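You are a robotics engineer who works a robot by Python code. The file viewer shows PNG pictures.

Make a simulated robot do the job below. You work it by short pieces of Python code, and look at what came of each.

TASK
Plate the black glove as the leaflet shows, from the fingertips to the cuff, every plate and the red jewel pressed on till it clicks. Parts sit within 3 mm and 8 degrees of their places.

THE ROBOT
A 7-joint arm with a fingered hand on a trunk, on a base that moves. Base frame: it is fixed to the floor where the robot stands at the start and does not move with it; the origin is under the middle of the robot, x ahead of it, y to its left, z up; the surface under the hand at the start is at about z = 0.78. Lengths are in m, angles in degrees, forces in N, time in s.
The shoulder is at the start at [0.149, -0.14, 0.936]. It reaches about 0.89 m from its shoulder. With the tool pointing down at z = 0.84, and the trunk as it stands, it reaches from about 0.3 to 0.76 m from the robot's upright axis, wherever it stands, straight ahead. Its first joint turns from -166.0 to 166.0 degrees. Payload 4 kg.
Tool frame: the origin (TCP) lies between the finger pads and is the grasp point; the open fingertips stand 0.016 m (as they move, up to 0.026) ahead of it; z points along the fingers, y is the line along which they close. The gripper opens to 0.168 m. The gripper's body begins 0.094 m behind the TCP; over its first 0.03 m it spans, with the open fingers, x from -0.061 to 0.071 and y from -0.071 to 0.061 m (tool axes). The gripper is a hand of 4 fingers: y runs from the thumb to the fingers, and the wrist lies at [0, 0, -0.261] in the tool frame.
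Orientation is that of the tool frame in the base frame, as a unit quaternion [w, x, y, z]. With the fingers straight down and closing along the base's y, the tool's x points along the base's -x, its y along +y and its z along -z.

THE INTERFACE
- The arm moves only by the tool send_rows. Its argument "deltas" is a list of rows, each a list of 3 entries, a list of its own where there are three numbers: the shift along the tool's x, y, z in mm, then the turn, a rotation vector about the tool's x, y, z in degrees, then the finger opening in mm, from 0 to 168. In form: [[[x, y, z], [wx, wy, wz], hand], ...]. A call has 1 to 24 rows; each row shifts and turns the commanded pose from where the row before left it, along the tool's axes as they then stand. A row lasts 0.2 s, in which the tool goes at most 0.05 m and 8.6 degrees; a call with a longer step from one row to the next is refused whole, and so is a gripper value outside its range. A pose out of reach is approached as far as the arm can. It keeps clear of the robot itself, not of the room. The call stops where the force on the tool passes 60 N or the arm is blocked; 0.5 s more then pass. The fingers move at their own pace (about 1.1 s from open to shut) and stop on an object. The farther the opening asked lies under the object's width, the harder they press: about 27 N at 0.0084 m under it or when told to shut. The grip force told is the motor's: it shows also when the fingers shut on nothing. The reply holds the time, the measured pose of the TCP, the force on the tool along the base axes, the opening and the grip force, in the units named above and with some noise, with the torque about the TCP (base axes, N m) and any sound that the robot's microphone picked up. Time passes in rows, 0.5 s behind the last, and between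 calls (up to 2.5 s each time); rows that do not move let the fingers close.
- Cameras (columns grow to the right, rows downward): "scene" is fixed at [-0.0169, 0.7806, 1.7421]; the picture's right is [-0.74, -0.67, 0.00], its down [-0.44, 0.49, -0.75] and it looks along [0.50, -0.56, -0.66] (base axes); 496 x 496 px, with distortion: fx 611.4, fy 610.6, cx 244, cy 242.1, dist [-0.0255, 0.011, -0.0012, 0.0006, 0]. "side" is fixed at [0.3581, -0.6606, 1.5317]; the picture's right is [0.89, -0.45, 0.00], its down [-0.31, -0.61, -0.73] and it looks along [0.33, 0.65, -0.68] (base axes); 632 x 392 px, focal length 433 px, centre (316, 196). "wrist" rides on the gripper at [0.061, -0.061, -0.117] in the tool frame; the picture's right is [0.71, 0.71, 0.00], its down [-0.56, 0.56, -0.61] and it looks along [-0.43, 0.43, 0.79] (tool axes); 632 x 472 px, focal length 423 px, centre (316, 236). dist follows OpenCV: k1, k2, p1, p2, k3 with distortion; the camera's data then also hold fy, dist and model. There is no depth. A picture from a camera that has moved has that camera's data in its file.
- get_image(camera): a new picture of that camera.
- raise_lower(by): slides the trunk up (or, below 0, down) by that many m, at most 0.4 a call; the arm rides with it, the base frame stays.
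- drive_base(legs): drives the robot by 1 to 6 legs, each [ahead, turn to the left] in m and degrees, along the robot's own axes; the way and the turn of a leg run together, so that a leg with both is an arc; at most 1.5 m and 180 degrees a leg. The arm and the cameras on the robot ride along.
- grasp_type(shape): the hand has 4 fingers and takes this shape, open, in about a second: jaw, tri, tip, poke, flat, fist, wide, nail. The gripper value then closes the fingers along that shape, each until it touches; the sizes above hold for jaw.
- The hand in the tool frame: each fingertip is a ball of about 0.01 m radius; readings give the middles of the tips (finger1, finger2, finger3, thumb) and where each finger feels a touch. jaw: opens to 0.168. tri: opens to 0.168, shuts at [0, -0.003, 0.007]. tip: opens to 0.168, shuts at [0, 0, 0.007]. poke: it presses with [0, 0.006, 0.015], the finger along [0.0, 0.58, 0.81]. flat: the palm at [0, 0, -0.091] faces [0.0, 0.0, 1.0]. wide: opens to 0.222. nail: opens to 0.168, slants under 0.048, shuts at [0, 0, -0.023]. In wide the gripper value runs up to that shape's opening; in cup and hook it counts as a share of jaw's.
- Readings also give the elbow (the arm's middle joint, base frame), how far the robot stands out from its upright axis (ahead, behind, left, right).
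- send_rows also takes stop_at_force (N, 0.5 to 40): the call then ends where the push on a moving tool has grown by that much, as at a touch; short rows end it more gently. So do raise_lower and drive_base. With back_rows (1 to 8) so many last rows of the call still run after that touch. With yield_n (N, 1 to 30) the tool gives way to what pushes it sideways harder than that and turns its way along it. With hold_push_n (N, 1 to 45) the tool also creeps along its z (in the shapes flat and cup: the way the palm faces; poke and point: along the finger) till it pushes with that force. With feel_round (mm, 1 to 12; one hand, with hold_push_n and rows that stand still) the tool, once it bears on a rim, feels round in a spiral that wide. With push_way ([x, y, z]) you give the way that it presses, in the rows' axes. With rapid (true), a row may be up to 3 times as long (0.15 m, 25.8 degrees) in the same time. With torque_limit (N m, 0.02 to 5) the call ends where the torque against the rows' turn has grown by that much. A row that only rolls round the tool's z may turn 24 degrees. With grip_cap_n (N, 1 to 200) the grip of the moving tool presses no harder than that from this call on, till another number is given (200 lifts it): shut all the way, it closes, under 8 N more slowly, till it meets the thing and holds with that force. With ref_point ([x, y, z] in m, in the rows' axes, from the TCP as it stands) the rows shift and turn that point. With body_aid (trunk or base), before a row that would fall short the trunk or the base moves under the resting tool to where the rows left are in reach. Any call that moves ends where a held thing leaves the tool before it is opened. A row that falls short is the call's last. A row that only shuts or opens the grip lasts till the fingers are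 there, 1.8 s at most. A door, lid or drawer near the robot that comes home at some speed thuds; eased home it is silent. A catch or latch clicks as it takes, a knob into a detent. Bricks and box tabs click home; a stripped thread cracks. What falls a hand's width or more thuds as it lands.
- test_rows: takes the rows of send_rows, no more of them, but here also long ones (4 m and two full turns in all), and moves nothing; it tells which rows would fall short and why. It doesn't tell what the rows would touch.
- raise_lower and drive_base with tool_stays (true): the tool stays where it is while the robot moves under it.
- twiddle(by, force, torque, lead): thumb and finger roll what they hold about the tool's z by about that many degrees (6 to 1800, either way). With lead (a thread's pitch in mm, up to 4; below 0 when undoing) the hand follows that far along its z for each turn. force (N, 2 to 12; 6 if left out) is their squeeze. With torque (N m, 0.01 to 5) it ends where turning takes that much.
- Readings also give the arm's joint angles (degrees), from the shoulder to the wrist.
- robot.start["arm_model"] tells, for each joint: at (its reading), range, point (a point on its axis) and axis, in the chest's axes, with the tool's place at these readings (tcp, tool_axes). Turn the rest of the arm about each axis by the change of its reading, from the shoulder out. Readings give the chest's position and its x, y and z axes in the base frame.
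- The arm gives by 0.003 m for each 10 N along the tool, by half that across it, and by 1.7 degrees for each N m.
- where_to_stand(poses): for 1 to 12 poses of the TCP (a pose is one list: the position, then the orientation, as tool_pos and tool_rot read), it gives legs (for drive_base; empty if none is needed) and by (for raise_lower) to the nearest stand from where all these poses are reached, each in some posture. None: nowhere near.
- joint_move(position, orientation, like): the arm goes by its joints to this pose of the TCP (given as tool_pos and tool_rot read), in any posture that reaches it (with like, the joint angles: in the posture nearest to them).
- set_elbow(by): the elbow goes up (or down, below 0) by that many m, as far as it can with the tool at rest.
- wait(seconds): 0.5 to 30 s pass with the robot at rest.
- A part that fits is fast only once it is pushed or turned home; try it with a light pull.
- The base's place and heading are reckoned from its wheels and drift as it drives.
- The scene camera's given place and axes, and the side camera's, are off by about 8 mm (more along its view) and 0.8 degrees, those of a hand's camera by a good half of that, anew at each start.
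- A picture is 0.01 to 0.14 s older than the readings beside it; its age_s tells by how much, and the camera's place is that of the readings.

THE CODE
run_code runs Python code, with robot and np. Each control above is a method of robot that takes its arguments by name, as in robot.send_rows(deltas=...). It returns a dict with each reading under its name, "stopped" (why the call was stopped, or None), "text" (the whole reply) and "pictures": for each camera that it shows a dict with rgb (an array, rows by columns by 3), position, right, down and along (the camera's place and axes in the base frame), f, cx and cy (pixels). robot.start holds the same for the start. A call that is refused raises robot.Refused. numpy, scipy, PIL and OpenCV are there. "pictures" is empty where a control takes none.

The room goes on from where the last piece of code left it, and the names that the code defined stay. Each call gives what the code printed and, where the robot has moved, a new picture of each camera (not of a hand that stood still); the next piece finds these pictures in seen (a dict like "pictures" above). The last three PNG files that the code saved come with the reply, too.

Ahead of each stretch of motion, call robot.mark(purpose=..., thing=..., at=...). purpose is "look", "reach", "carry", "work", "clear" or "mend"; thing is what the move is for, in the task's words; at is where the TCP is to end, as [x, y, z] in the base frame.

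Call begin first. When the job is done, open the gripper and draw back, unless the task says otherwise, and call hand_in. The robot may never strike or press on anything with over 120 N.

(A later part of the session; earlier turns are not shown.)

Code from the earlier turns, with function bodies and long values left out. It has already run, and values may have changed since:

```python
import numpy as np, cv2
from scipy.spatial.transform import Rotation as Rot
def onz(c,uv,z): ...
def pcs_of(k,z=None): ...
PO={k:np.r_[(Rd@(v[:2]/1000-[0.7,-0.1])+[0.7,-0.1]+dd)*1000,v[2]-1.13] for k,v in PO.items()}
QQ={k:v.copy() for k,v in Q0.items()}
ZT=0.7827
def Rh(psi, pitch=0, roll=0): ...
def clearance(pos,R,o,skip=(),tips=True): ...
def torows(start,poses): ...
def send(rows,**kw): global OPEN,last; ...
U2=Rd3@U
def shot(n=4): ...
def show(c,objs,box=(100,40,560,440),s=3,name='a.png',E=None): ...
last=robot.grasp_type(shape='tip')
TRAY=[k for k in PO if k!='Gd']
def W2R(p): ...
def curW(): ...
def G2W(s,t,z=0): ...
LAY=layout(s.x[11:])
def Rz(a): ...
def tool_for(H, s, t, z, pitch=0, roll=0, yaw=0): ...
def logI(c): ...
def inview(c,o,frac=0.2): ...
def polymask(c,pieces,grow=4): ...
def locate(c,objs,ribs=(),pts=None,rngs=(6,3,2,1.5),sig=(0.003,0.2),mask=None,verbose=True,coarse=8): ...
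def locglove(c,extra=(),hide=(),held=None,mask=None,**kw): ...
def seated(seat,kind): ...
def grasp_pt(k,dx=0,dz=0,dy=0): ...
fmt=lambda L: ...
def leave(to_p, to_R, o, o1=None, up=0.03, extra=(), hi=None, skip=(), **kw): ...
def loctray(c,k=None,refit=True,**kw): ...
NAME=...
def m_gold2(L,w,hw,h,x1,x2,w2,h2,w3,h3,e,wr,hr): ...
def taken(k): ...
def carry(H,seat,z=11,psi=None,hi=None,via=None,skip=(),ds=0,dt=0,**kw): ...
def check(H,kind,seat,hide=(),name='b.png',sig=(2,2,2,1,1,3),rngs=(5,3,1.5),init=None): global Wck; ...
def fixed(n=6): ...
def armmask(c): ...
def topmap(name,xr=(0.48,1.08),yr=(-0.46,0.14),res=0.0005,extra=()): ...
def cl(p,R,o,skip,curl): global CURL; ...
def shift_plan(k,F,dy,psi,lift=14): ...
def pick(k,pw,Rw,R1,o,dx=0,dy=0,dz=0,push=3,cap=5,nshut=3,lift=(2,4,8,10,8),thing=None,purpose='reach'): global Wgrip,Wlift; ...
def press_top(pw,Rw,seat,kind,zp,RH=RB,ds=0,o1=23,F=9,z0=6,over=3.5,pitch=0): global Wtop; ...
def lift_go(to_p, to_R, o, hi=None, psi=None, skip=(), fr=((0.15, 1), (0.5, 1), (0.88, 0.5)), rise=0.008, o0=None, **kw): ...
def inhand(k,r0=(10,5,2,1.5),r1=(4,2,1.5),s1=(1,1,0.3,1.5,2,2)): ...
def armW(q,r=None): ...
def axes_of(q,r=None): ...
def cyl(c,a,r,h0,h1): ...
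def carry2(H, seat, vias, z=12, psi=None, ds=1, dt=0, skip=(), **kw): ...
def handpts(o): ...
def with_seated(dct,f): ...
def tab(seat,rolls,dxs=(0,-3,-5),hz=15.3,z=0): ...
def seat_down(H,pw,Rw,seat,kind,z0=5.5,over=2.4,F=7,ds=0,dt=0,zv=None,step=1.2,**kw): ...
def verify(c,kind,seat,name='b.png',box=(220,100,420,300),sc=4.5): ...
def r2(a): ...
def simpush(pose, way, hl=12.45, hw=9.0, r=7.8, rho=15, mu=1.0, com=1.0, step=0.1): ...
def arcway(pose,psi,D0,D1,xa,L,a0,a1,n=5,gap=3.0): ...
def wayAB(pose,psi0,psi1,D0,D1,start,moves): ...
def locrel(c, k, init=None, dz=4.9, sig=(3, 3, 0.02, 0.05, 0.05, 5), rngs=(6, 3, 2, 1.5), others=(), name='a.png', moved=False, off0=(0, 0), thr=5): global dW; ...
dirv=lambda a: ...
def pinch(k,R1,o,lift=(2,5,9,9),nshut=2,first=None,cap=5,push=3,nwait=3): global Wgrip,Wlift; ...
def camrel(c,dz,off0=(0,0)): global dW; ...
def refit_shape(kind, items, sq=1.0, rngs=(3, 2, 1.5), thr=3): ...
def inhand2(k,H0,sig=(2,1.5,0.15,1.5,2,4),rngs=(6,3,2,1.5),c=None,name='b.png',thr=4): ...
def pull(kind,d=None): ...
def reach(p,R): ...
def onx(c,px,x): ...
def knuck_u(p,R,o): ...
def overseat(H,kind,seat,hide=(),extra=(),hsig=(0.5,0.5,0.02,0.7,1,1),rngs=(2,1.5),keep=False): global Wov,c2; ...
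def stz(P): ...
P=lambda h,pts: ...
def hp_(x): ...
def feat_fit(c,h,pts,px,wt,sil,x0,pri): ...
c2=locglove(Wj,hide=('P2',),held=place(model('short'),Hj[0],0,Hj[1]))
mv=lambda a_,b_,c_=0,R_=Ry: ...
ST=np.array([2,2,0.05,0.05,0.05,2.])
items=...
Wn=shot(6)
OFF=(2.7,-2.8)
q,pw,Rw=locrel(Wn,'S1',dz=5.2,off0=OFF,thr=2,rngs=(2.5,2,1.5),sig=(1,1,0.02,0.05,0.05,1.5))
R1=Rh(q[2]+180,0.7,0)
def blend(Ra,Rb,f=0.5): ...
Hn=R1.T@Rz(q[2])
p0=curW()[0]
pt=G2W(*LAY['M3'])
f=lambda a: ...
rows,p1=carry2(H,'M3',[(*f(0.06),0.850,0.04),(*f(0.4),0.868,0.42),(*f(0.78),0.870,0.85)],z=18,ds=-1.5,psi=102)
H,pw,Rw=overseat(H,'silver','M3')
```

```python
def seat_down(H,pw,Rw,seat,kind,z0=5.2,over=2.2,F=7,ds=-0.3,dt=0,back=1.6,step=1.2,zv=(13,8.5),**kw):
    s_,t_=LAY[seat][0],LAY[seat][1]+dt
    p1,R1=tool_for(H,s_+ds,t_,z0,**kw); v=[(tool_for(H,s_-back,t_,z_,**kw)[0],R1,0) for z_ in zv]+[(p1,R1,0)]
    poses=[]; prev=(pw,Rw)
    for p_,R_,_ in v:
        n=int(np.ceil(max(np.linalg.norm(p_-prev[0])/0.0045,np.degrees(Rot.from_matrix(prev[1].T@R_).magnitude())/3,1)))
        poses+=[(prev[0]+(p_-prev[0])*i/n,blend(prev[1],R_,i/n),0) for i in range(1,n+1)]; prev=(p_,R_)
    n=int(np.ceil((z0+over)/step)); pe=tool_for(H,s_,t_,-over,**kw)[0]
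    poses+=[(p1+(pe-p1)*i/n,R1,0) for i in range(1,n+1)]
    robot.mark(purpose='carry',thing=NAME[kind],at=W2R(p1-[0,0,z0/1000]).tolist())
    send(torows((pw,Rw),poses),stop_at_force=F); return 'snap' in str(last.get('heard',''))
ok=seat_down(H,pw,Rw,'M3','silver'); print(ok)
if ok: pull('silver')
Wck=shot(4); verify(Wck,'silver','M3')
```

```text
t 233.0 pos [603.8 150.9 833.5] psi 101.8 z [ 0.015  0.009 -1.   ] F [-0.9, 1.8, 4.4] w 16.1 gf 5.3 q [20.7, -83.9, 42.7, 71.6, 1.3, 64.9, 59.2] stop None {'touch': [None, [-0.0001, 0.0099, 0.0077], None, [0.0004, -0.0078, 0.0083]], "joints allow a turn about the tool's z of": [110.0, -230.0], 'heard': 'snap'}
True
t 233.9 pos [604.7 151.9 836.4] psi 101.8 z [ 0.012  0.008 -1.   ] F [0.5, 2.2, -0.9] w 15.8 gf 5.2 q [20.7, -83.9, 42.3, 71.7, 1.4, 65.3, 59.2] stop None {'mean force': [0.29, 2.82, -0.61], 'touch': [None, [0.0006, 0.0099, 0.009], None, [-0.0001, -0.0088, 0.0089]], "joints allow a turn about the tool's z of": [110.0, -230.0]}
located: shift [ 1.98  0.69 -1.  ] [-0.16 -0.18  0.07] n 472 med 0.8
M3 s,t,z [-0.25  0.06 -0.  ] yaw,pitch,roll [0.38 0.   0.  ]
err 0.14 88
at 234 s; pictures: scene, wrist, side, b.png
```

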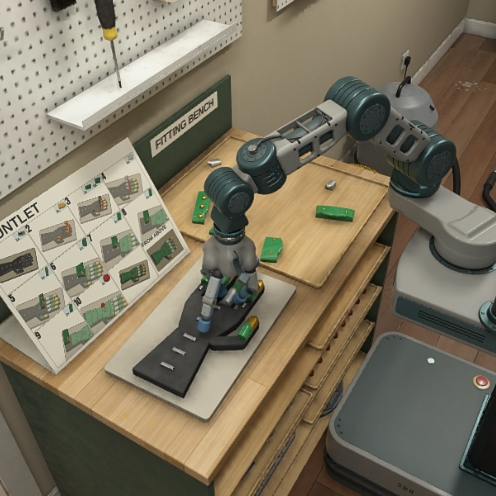

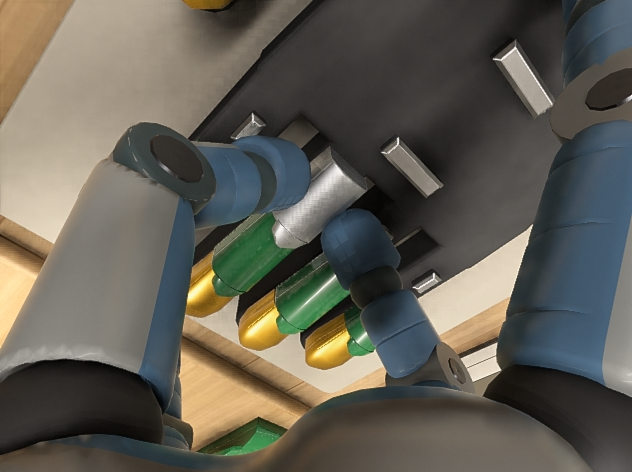

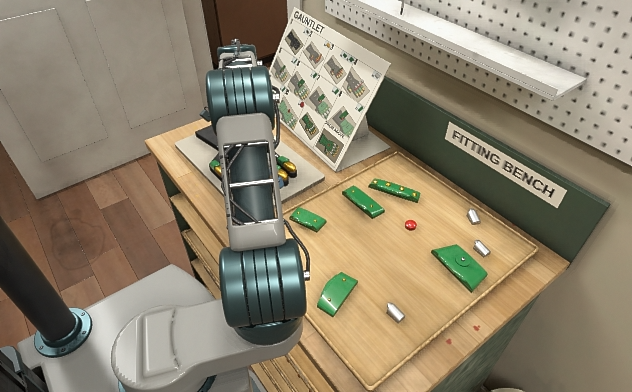

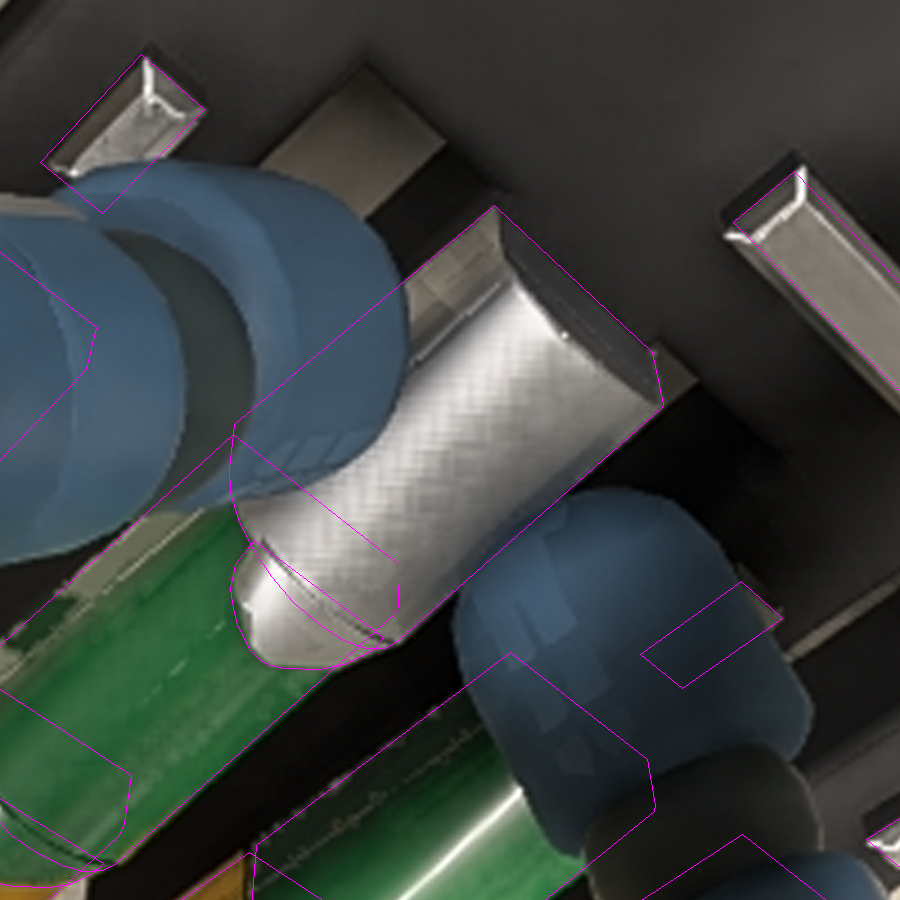

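```python
seated('M3','silver'); PO['S2'][2]=102.6
R1=Rh(98,0,1.5); to=grasp_pt('S2',0,22); p0=curW()[0]
print([fmt([cl(grasp_pt('S2',0,dz),R1,o_,('S2',),cu)])[0] for o_,cu,dz in((31,0,0),(17,1,0),(17,2,0))]); CURL=0
ex=[(np.r_[(p0*0.55+to*0.45)[:2],0.864],Rh(100),31),(np.r_[(p0*0.2+to*0.8)[:2],0.848],Rh(99),31),(np.r_[(p0*0.03+to*0.97)[:2],0.833],R1,31)]
rows=leave(to,R1,31,o1=22,up=0.034,hi=0.866,extra=ex,skip=('onM3','glove','ribs'))
robot.mark(purpose='reach',thing='silver finger plate',at=W2R(to).tolist())
send(rows)
Wn=shot(6); q,pw,Rw=locrel(Wn,'S2',dz=5.5,others=('cB','Bk'),thr=2,off0=(1.5,-1.6),rngs=(4,2,1.5),sig=(2,2,0.02,0.05,0.05,1.5))
```

```text
[(16.9, 'cB', 'idle'), (9.6, 'cB', 'idle'), (1.6, 'cB', 'idle')]
16 rows, clearance (np.float64(10.4), 'onI2', 'tip', 0)
every row is in reach
t 238.2 pos [ 688.2 -347.7  826.3] psi 97.7 z [ 0.03   0.001 -1.   ] F [0.0, -0.2, 0.1] w 31.7 gf 0.1 q [78.1, -82.9, 15.8, 116.7, 0.5, 45.8, 5.8] stop None {"joints allow a turn about the tool's z of": [160.0, -170.0]}
S2 [ 690.5 -343.8  102.2] diff [-0.4  0.8 -0.4] err 0.15 131
numpy/_core/fromnumeric.py:3860: RuntimeWarning: Mean of empty slice.
  return _methods._mean(a, axis=axis, dtype=dtype,
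numpy/_core/_methods.py:144: RuntimeWarning: invalid value encountered in scalar divide
  ret = ret.dtype.type(ret / rcount)
cB [ 615.7 -253.5  118.4] diff [0. 0. 0.] err nan 0
Bk [ 877.8 -313.3 -177. ] diff [-1.7  0.5  0. ] err 0.04 43
tool [ 688.9 -347.9  820.4] 97.7 [ 0.028 -0.001 -1.   ]
at 238 s; pictures: scene, wrist, side, a.png
```

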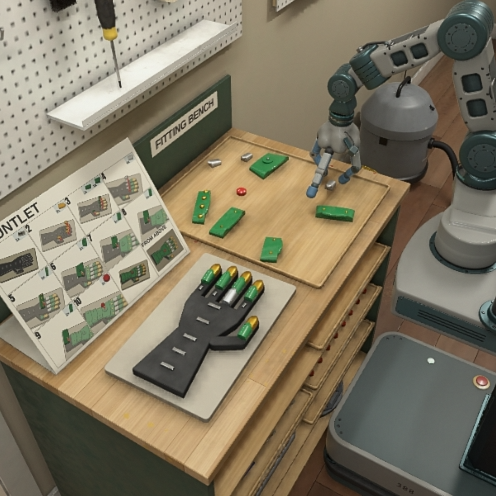

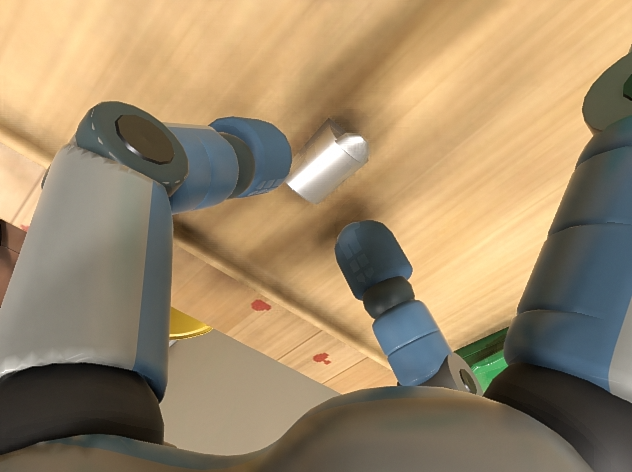

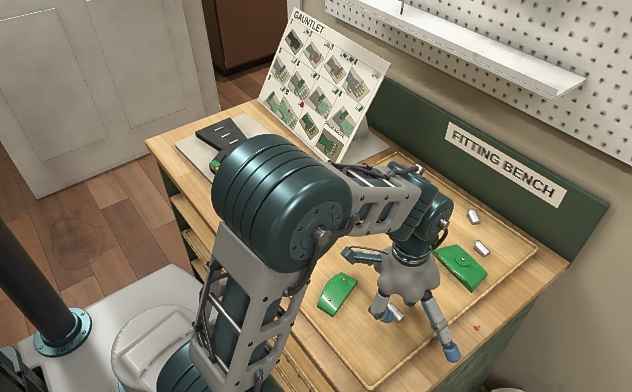

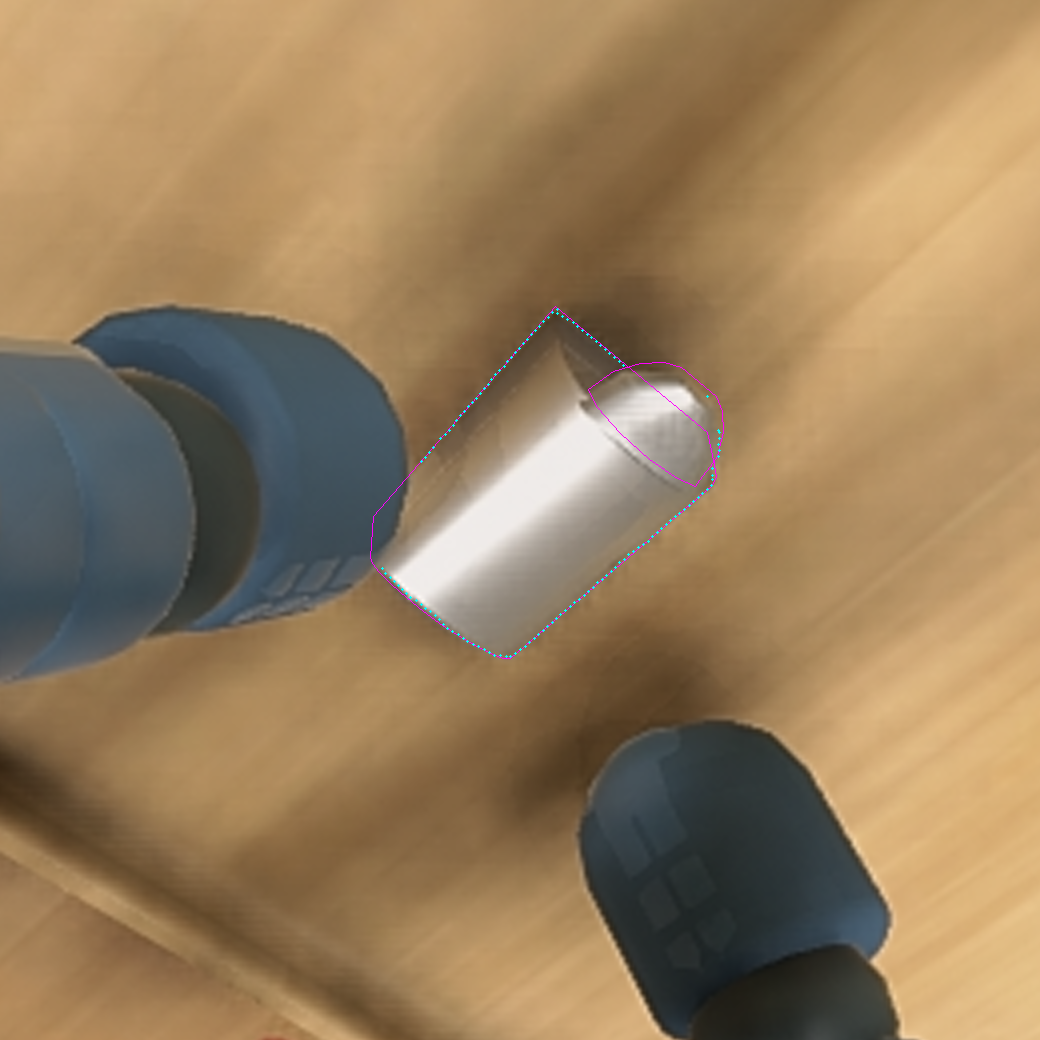

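```python
CS2=camrel(Wn,5.5,(1.5,-1.6)); QQ['silver'][7]=6.6; QQ['silver'][9]=14.6
QQ['silver']=refit_shape('silver',items+[(CS2,np.r_[q[:2]/1000,ZT],Rz(q[2]),ST)],sq=0.5,rngs=(3,2,1.5),thr=2)
PO['S2']=q; R1=Rh(98,0,1.5); CURL=0
pick('S2',pw,Rw,R1,31,dx=0.3,dz=0.5,nshut=2,lift=(2,5,8,10,8))
Hn=R1.T@Rz(q[2]-1)
H=inhand2('S2',(np.array([-0.0003,0,0.016]),Hn),sig=(1.5,1,0.02,0.2,0.5,3),rngs=(4,2,1.5),thr=2.5)
```

```text
shape [30.18 19.3  21.19  8.4   7.05 10.98 18.16  7.1  14.73 14.1   2.01]
poses [[-0.09 -0.02  0.03  0.01 -0.   -0.42]
 [-0.05 -0.23  0.04 -0.04 -0.02 -0.1 ]
 [-0.61  1.13  0.   -0.01  0.   -0.55]
 [-0.34 -0.29 -0.02 -0.01 -0.   -0.58]
 [ 0.04 -0.2  -0.06  0.03  0.   -0.23]]
[0.11, 0.31, 0.08, 0.19, 0.1]
4 rows, clearance (np.float64(18.1), 'cB', 'idle', 3)
t 239.3 pos [ 690.  -341.8  806.1] psi 97.8 z [ 0.025  0.007 -1.   ] F [-0.8, 0.9, 0.0] w 31.7 gf 0.0 q [77.3, -82.6, 18.7, 117.4, -0.1, 42.5, 6.6] stop None {"joints allow a turn about the tool's z of": [160.0, -170.0]}
t 241.5 pos [ 689.4 -341.8  803.6] psi 97.8 z [ 0.025  0.007 -1.   ] F [-0.8, 0.1, 2.6] w 17.4 gf 5.1 q [77.3, -82.5, 19.1, 117.5, -0.1, 42.0, 6.6] stop None {'mean force': [-0.17, -0.03, 1.01], 'touch': [None, [-0.0003, 0.0099, 0.0082], None, [0.0003, -0.0117, 0.0099]], "joints allow a turn about the tool's z of": [160.0, -170.0]}
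[[0.1128, -0.0007, -0.0027], [-0.0002, 0.017, 0.0059], [-0.111, 0.0002, -0.0031], [-0.0001, -0.0168, 0.0059]]
t 242.9 pos [ 690.5 -341.8  835.8] psi 97.9 z [ 0.025  0.007 -1.   ] F [-0.4, 1.0, 0.6] w 17.2 gf 4.9 q [76.7, -81.8, 14.5, 116.2, -0.1, 47.8, 6.4] stop None {'touch': [None, [0.0004, 0.0104, 0.0091], None, [0.0006, -0.0105, 0.0079]], "joints allow a turn about the tool's z of": [160.0, -170.0]}
[[0.106, -0.0006, 0.0009], [-0.0002, 0.017, 0.0059], [-0.1029, 0.0005, 0.0015], [-0.0001, -0.0168, 0.0059]]
in hand [-1.86  0.14 16.  ] [-176.5    -0.87    1.46] [ 3.5  -0.87  1.46] err 0.19 100
at 243 s; pictures: scene, wrist, side, b.png
```

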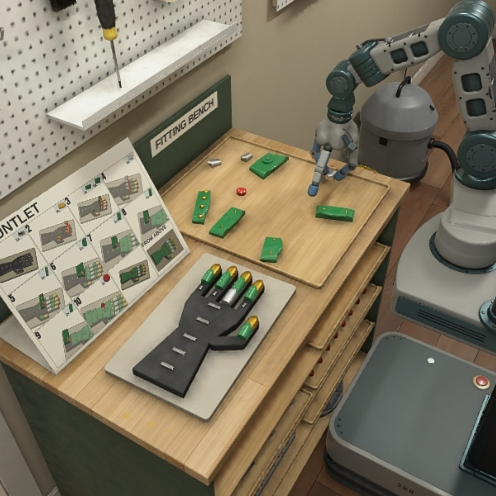

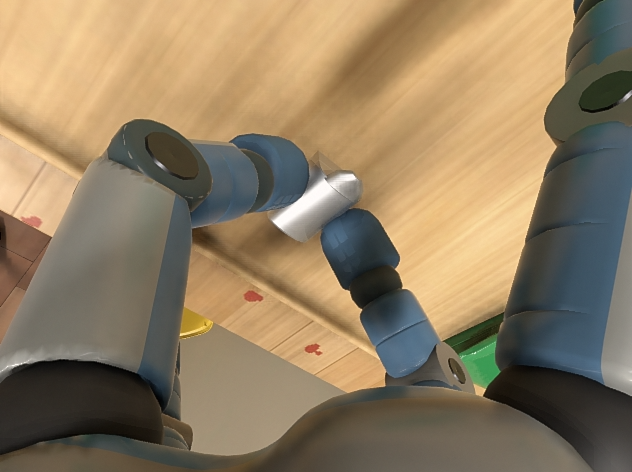

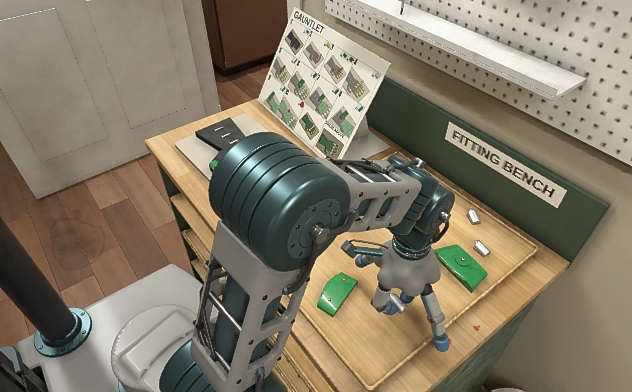

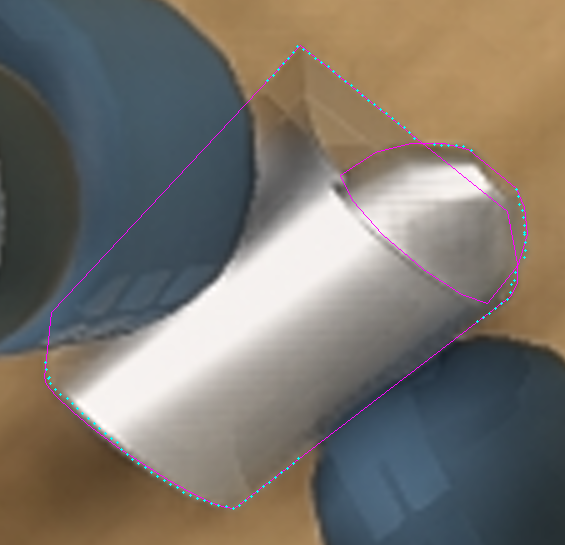

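```python
taken('S2'); CURL=2
print([fmt(clearance(*tool_for(H,*LAY['R3'],0,roll=r_,pitch=pt_),17))[:5] for r_,pt_ in((-2.5,0),)])
p0=curW()[0]; pt=G2W(*LAY['R3']); f=lambda a:(p0*(1-a)+pt*a)[:2]
rows,p1=carry2(H,'R3',[(*f(0.05),0.850,0.04),(*f(0.4),0.868,0.42),(*f(0.8),0.871,0.85)],z=18,ds=-2,roll=-2.5,psi=278.4)
robot.mark(purpose='carry',thing='silver finger plate',at=W2R(p1).tolist())
if len(rows)>24: send(rows[:24]); send(rows[24:])
else: send(rows)
H,pw,Rw=overseat(H,'silver','R3')
```

```text
[[(-3.9, 'onM3', 'tip'), (-0.0, 'glove', 'tip'), (2.5, 'onP2', 'tip'), (2.5, 'ribs', 'tip'), (5.2, 'onR2', 'tip')]]
25 rows, clearance (np.float64(8.2), 'onM3', 'tip', 24)
every row is in reach
t 248.3 pos [640.6 157.7 857.3] psi 278.3 z [-0.067  0.002 -0.998] F [0.5, 0.5, -0.7] w 17.1 gf 5.2 q [15.2, -70.0, 44.7, 63.5, -11.7, 73.0, -113.2] stop None {'touch': [None, [-0.0001, 0.0105, 0.0093], None, [0.0011, -0.0102, 0.008]], "joints allow a turn about the tool's z of": [300.0, -120.0]}
t 249.0 pos [640.5 162.9 851.4] psi 278.3 z [-0.067  0.002 -0.998] F [-1.0, -0.3, -0.3] w 17.1 gf 5.2 q [14.7, -69.8, 45.6, 63.2, -11.3, 72.4, -113.4] stop None {'touch': [None, [-0.0005, 0.0097, 0.0094], None, [0.0012, -0.01, 0.008]], "joints allow a turn about the tool's z of": [300.0, -120.0]}
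in hand moved [ 0.08  0.08  0.    0.14  0.23 -0.25] 0.21 [-1.78  0.05 16.  ]
located: shift [ 2.34  0.09 -0.27] [-0.01  0.1  -0.08] n 811 med 0.95
R3 s,t,z [-1.87  1.19 16.33] yaw,pitch,roll [-0.36  0.32 -2.14]
dW [-1.4  2.3  6.8]
at 249 s; pictures: scene, wrist, side, b.png
```

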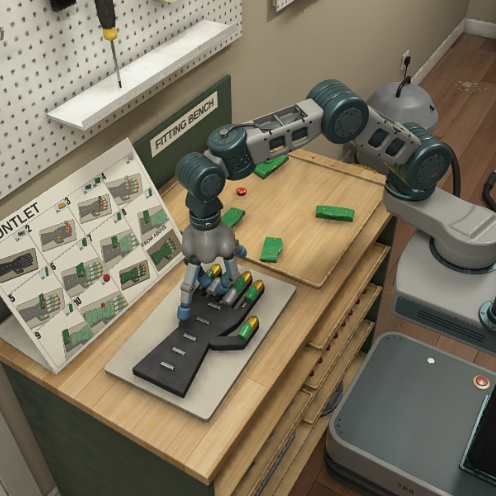

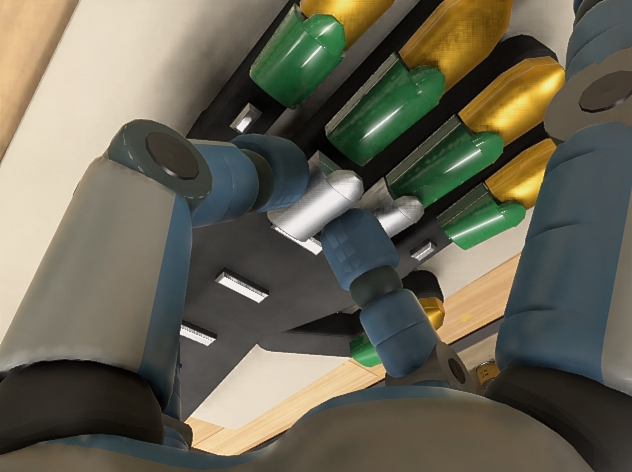

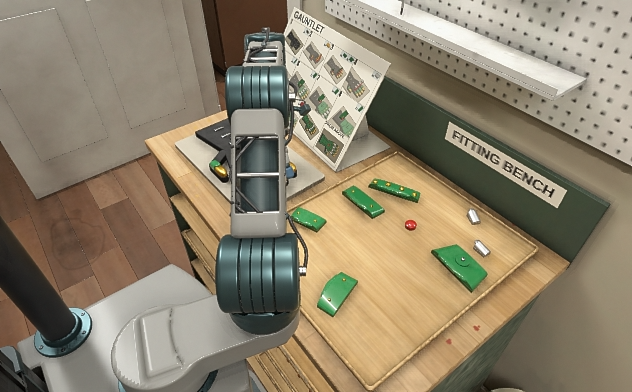

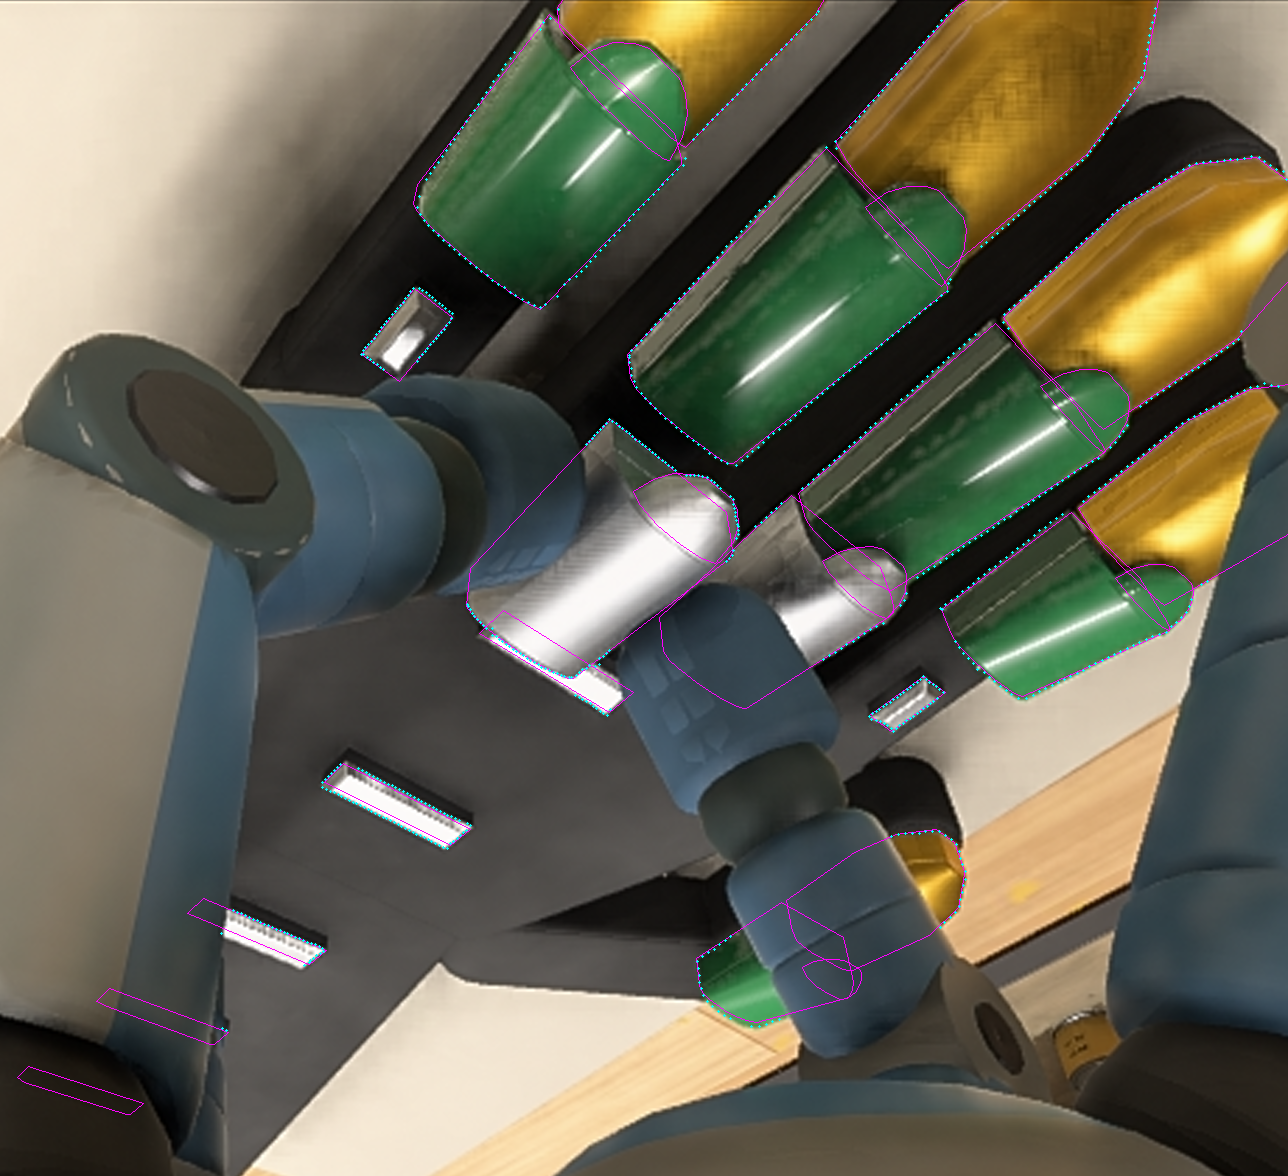

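```python
VIEWS={'R3':(Wov,c2)}
ok=seat_down(H,pw,Rw,'R3','silver',roll=-3,back=1.9); print(ok)
if ok: pull('silver')
Wck=shot(4); verify(Wck,'silver','R3')
```

```text
t 251.4 pos [640.1 159.4 833.9] psi 278.7 z [-0.079 -0.009 -0.997] F [0.9, -0.2, 5.4] w 17.2 gf 4.5 q [14.7, -69.4, 47.3, 63.7, -11.8, 71.1, -113.9] stop None {'touch': [None, [0.0001, 0.0149, 0.0084], None, [0.0017, -0.0101, 0.0087]], "joints allow a turn about the tool's z of": [300.0, -120.0], 'heard': 'snap'}
True
t 252.4 pos [640.8 158.6 835.7] psi 278.7 z [-0.078 -0.012 -0.997] F [0.1, 1.5, -0.8] w 16.6 gf 4.8 q [14.6, -69.4, 47.0, 63.7, -11.8, 71.3, -113.8] stop None {'mean force': [0.71, 1.09, -0.94], 'touch': [None, [0.0001, 0.0093, 0.0098], None, [0.0011, -0.0095, 0.0084]], "joints allow a turn about the tool's z of": [300.0, -120.0]}
located: shift [ 1.91 -0.96 -1.14] [-0.42  0.28  0.08] n 837 med 0.81
R3 s,t,z [ 0.53  0.21 -0.  ] yaw,pitch,roll [-1.06 -0.    0.  ]
err 0.23 82
at 252 s; pictures: scene, wrist, side, b.png
```

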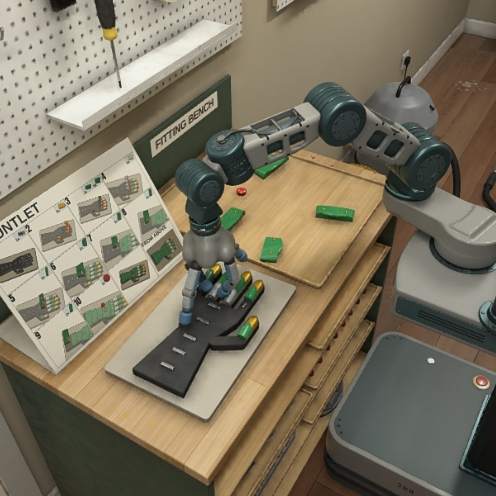

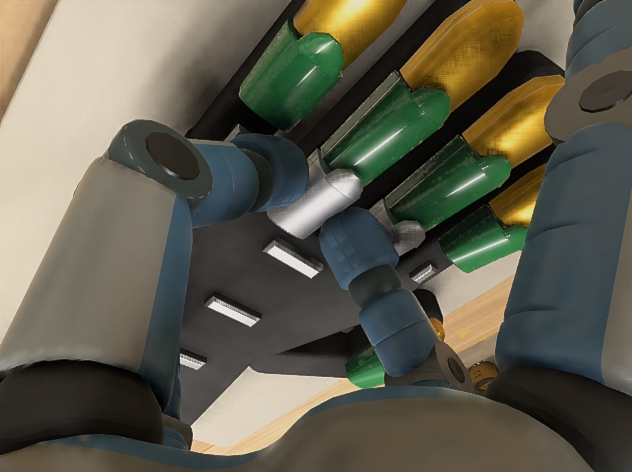

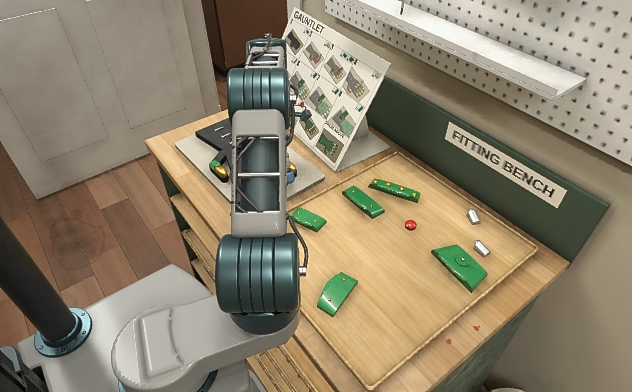

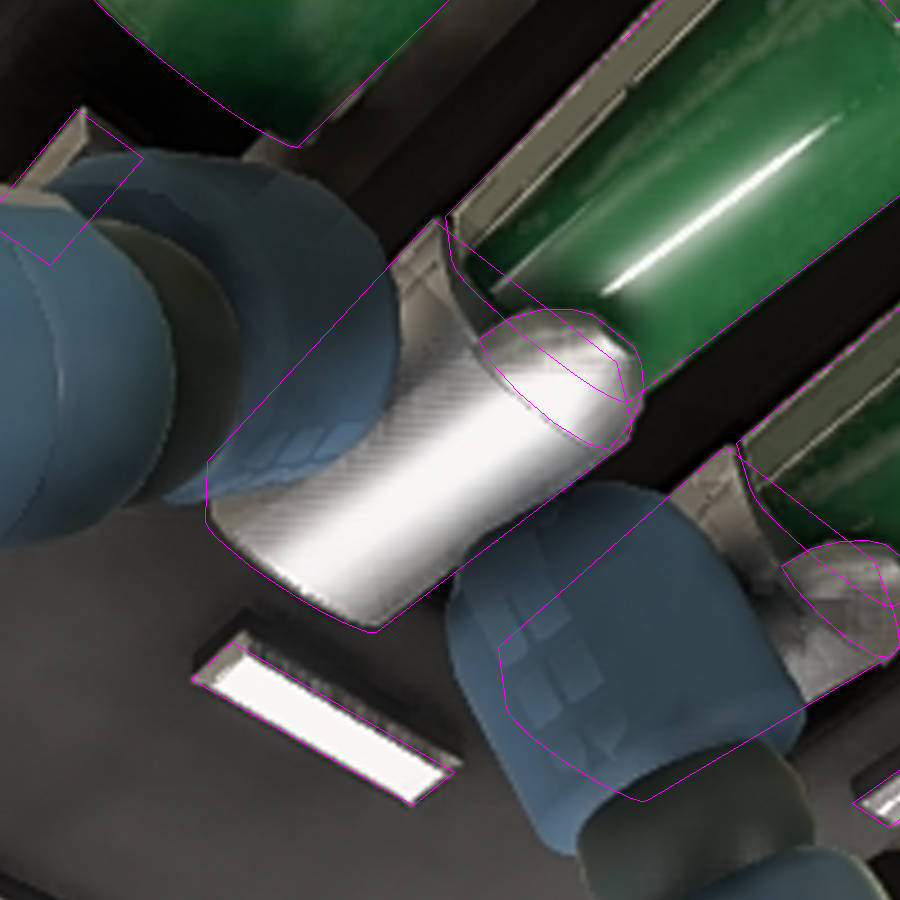

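```python
seated('R3','silver'); VIEWS['R3b']=Wck; PO['S3'][2]=71.2
def board_u(p,R,o):
    hp=handpts(o); Pw=p+hp[:,:3]/1000@R.T; return dict(knuckle=knuck_u(p,R,o),**{n:round(float((Pw[hp[:,4]==t_]@U2*1000+hp[hp[:,4]==t_,3]).max()),1) for t_,n in((2,'idle'),(3,'body'),(4,'cam'))})
for psi in(254,255.5,257):
    R=Rh(psi,0.5,-2); g=grasp_pt('S3',0,0.8)+R[:,1]*[1,1,0]*0.0015; CURL=0
    print(psi,board_u(g,R,28),[fmt([cl(g,R,o_,('S3',),cu)])[0] for o_,cu in((28,0),(17,1),(17,2))])
CURL=0
R1=Rh(255.5,0.5,-2); to=grasp_pt('S3',0,24)+R1[:,1]*[1,1,0]*0.006
ex=[(np.array([0.74,0.03,0.864]),Rh(272),28),(np.array([0.87,-0.11,0.844]),Rh(262,0,-1),28),(np.array([0.972,-0.208,0.831]),R1,28)]
rows=leave(to,R1,28,o1=22,up=0.034,hi=0.868,extra=ex,skip=('onR3','glove','ribs','onM3','onP2'))
```

```text
254 {'knuckle': 1007.8, 'idle': 1007.2, 'body': 1001.2, 'cam': 995.9} [(9.2, 'rimb', 'tip'), (6.3, 'rimb', 'idle'), (-2.4, 'rimb', 'idle')]
255.5 {'knuckle': 1008.3, 'idle': 1004.3, 'body': 1001.1, 'cam': 998.2} [(9.0, 'rimb', 'tip'), (5.7, 'rimb', 'idle'), (-2.1, 'rimb', 'idle')]
257 {'knuckle': 1008.7, 'idle': 1001.3, 'body': 1001.0, 'cam': 1000.5} [(8.8, 'rimb', 'tip'), (5.5, 'rimb', 'idle'), (-1.2, 'rimb', 'idle')]
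17 rows, clearance (np.float64(11.1), 'onR2', 'tip', 0)
every row is in reach
at 252 s; pictures: scene, wrist, side
```

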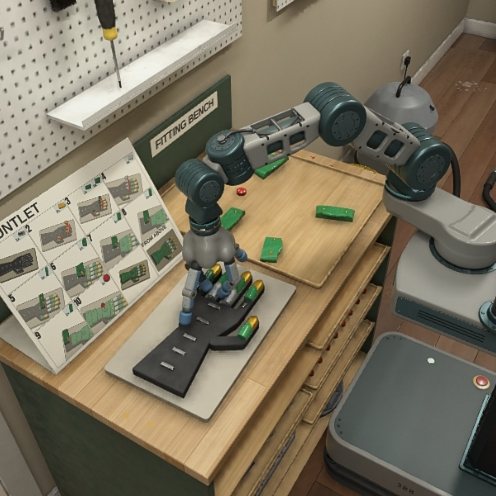

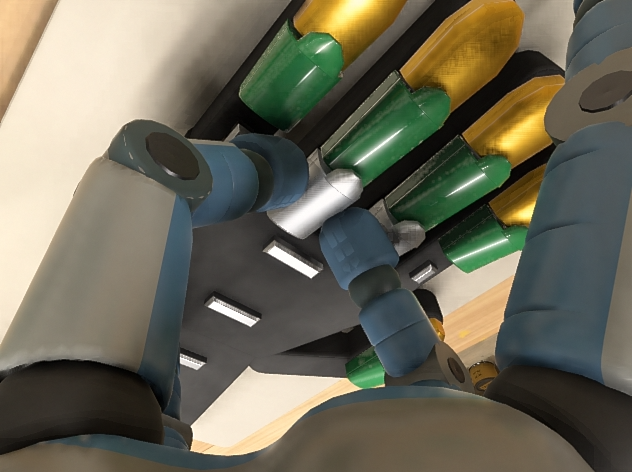

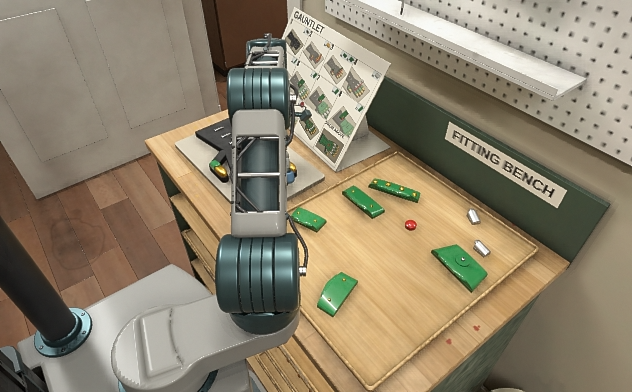

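```python
CURL=0; R1=Rh(255,-1,-2); ex[-1]=(ex[-1][0],R1,28)
rows=leave(to,R1,28,o1=22,up=0.034,hi=0.868,extra=ex,skip=('onR3','glove','ribs','onM3','onP2'))
robot.mark(purpose='reach',thing='silver finger plate',at=W2R(to).tolist())
send(rows)
Wn=shot(6); cc=camrel(Wn,4.6,(1.5,-2.0)); show(cc,[pcs_of(j) for j in TRAY],(0,0,632,472),2,'b.png')
q,pw,Rw=locrel(Wn,'S3',dz=4.6,others=('Kn','Jw'),thr=2,off0=(1.5,-2.0),rngs=(6,3,2,1.5),sig=(2,2,0.02,0.05,0.05,1))
```

```text
17 rows, clearance (np.float64(11.1), 'onR2', 'tip', 0)
every row is in reach
t 256.9 pos [ 989.9 -222.8  826.3] psi 255.1 z [ 0.034  0.011 -0.999] F [0.8, -0.4, -0.2] w 29.6 gf 0.1 q [23.9, -24.3, 63.3, 35.5, -1.6, 79.2, -154.0] stop None {"joints allow a turn about the tool's z of": [330.0, -50.0]}
S3 [ 995.2 -222.6   71.4] diff [-1.4  2.3  0.2] err 0.45 93
Kn [ 888.7  -59.9 -144.7] diff [-1.9  0.1 -0.5] err 0.16 89
Jw [ 851.8 -173.8   -3.8] diff [-2.6 -0.8 -0. ] err 0.25 87
tool [ 990.8 -226.3  822.4] 255.2 [ 0.034  0.011 -0.999]
at 257 s; pictures: scene, wrist, side, b.png, a.png
```

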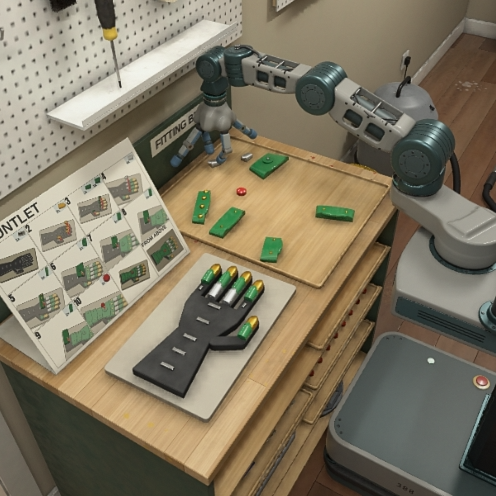

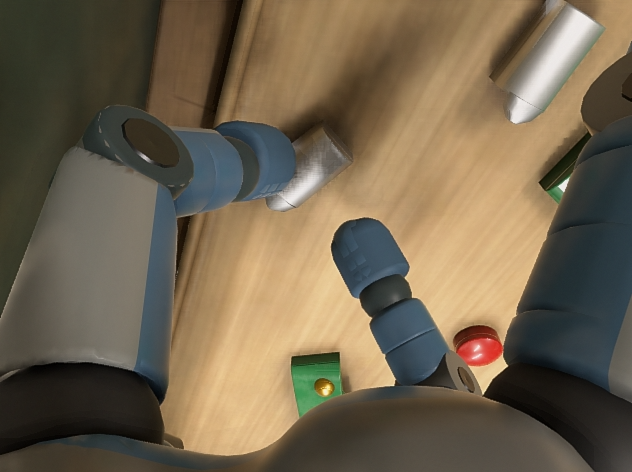

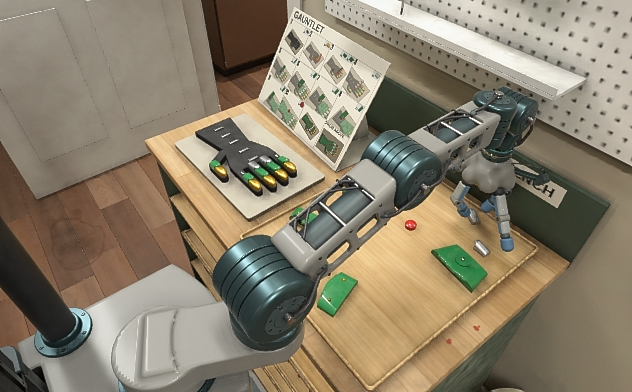

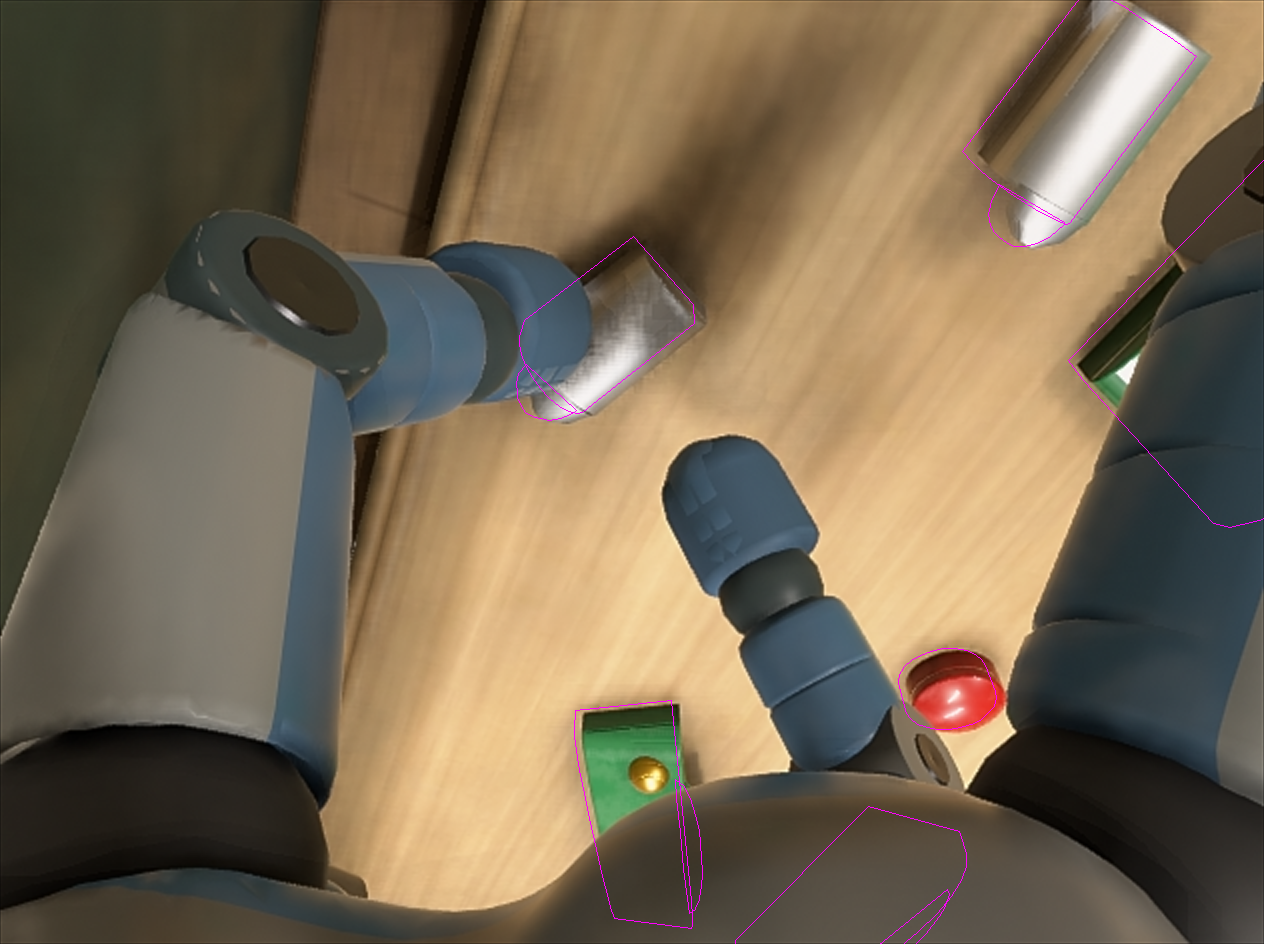

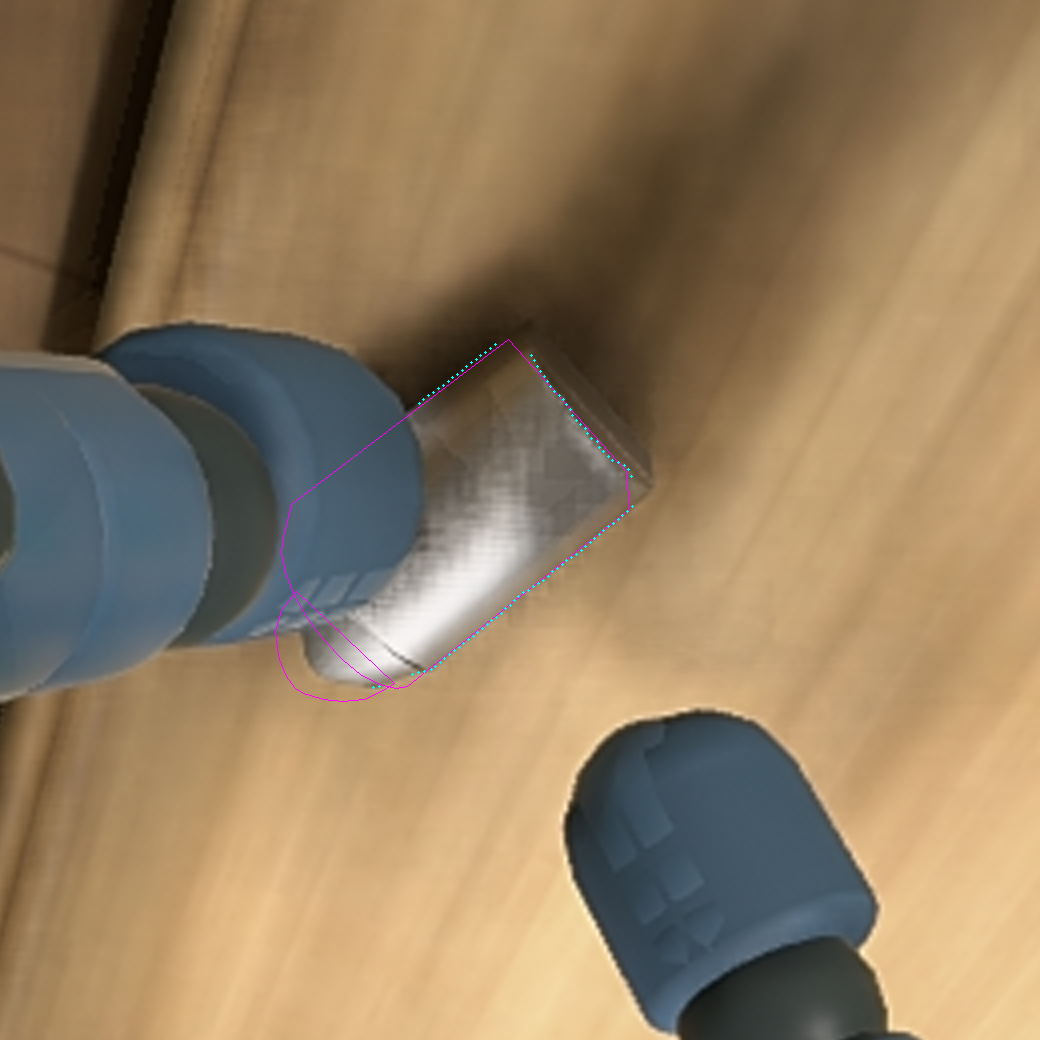

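```python
OFF=(3.7,-1.7)
q,pw,Rw=locrel(Wn,'S3',dz=4.6,others=('S4',),thr=1.5,off0=OFF,rngs=(2.5,2,1.5),sig=(1,1,0.02,0.05,0.05,1))
cc=camrel(Wn,4.6,OFF)
for px in [(162,2),(155,55),(148,103)]: print('board foot u',(onz(cc,np.array([px],float),ZT-0.003)[0][:2]@U2[:2]).round(4))
print(board_u(pw,Rw,29))
```

```text
S3 [ 996.4 -225.4   71.9] diff [-0.2 -0.5  0.7] err 0.19 124
S4 [ 947.3 -304.9   95.1] diff [-0.2 -0.9  0.9] err 0.25 205
tool [ 993.  -226.   822.4] 255.2 [ 0.034  0.011 -0.999]
board foot u 1.0129
board foot u 1.0129
board foot u 1.013
{'knuckle': 1005.8, 'idle': 1002.4, 'body': 997.8, 'cam': 994.4}
at 257 s; pictures: a.png
```

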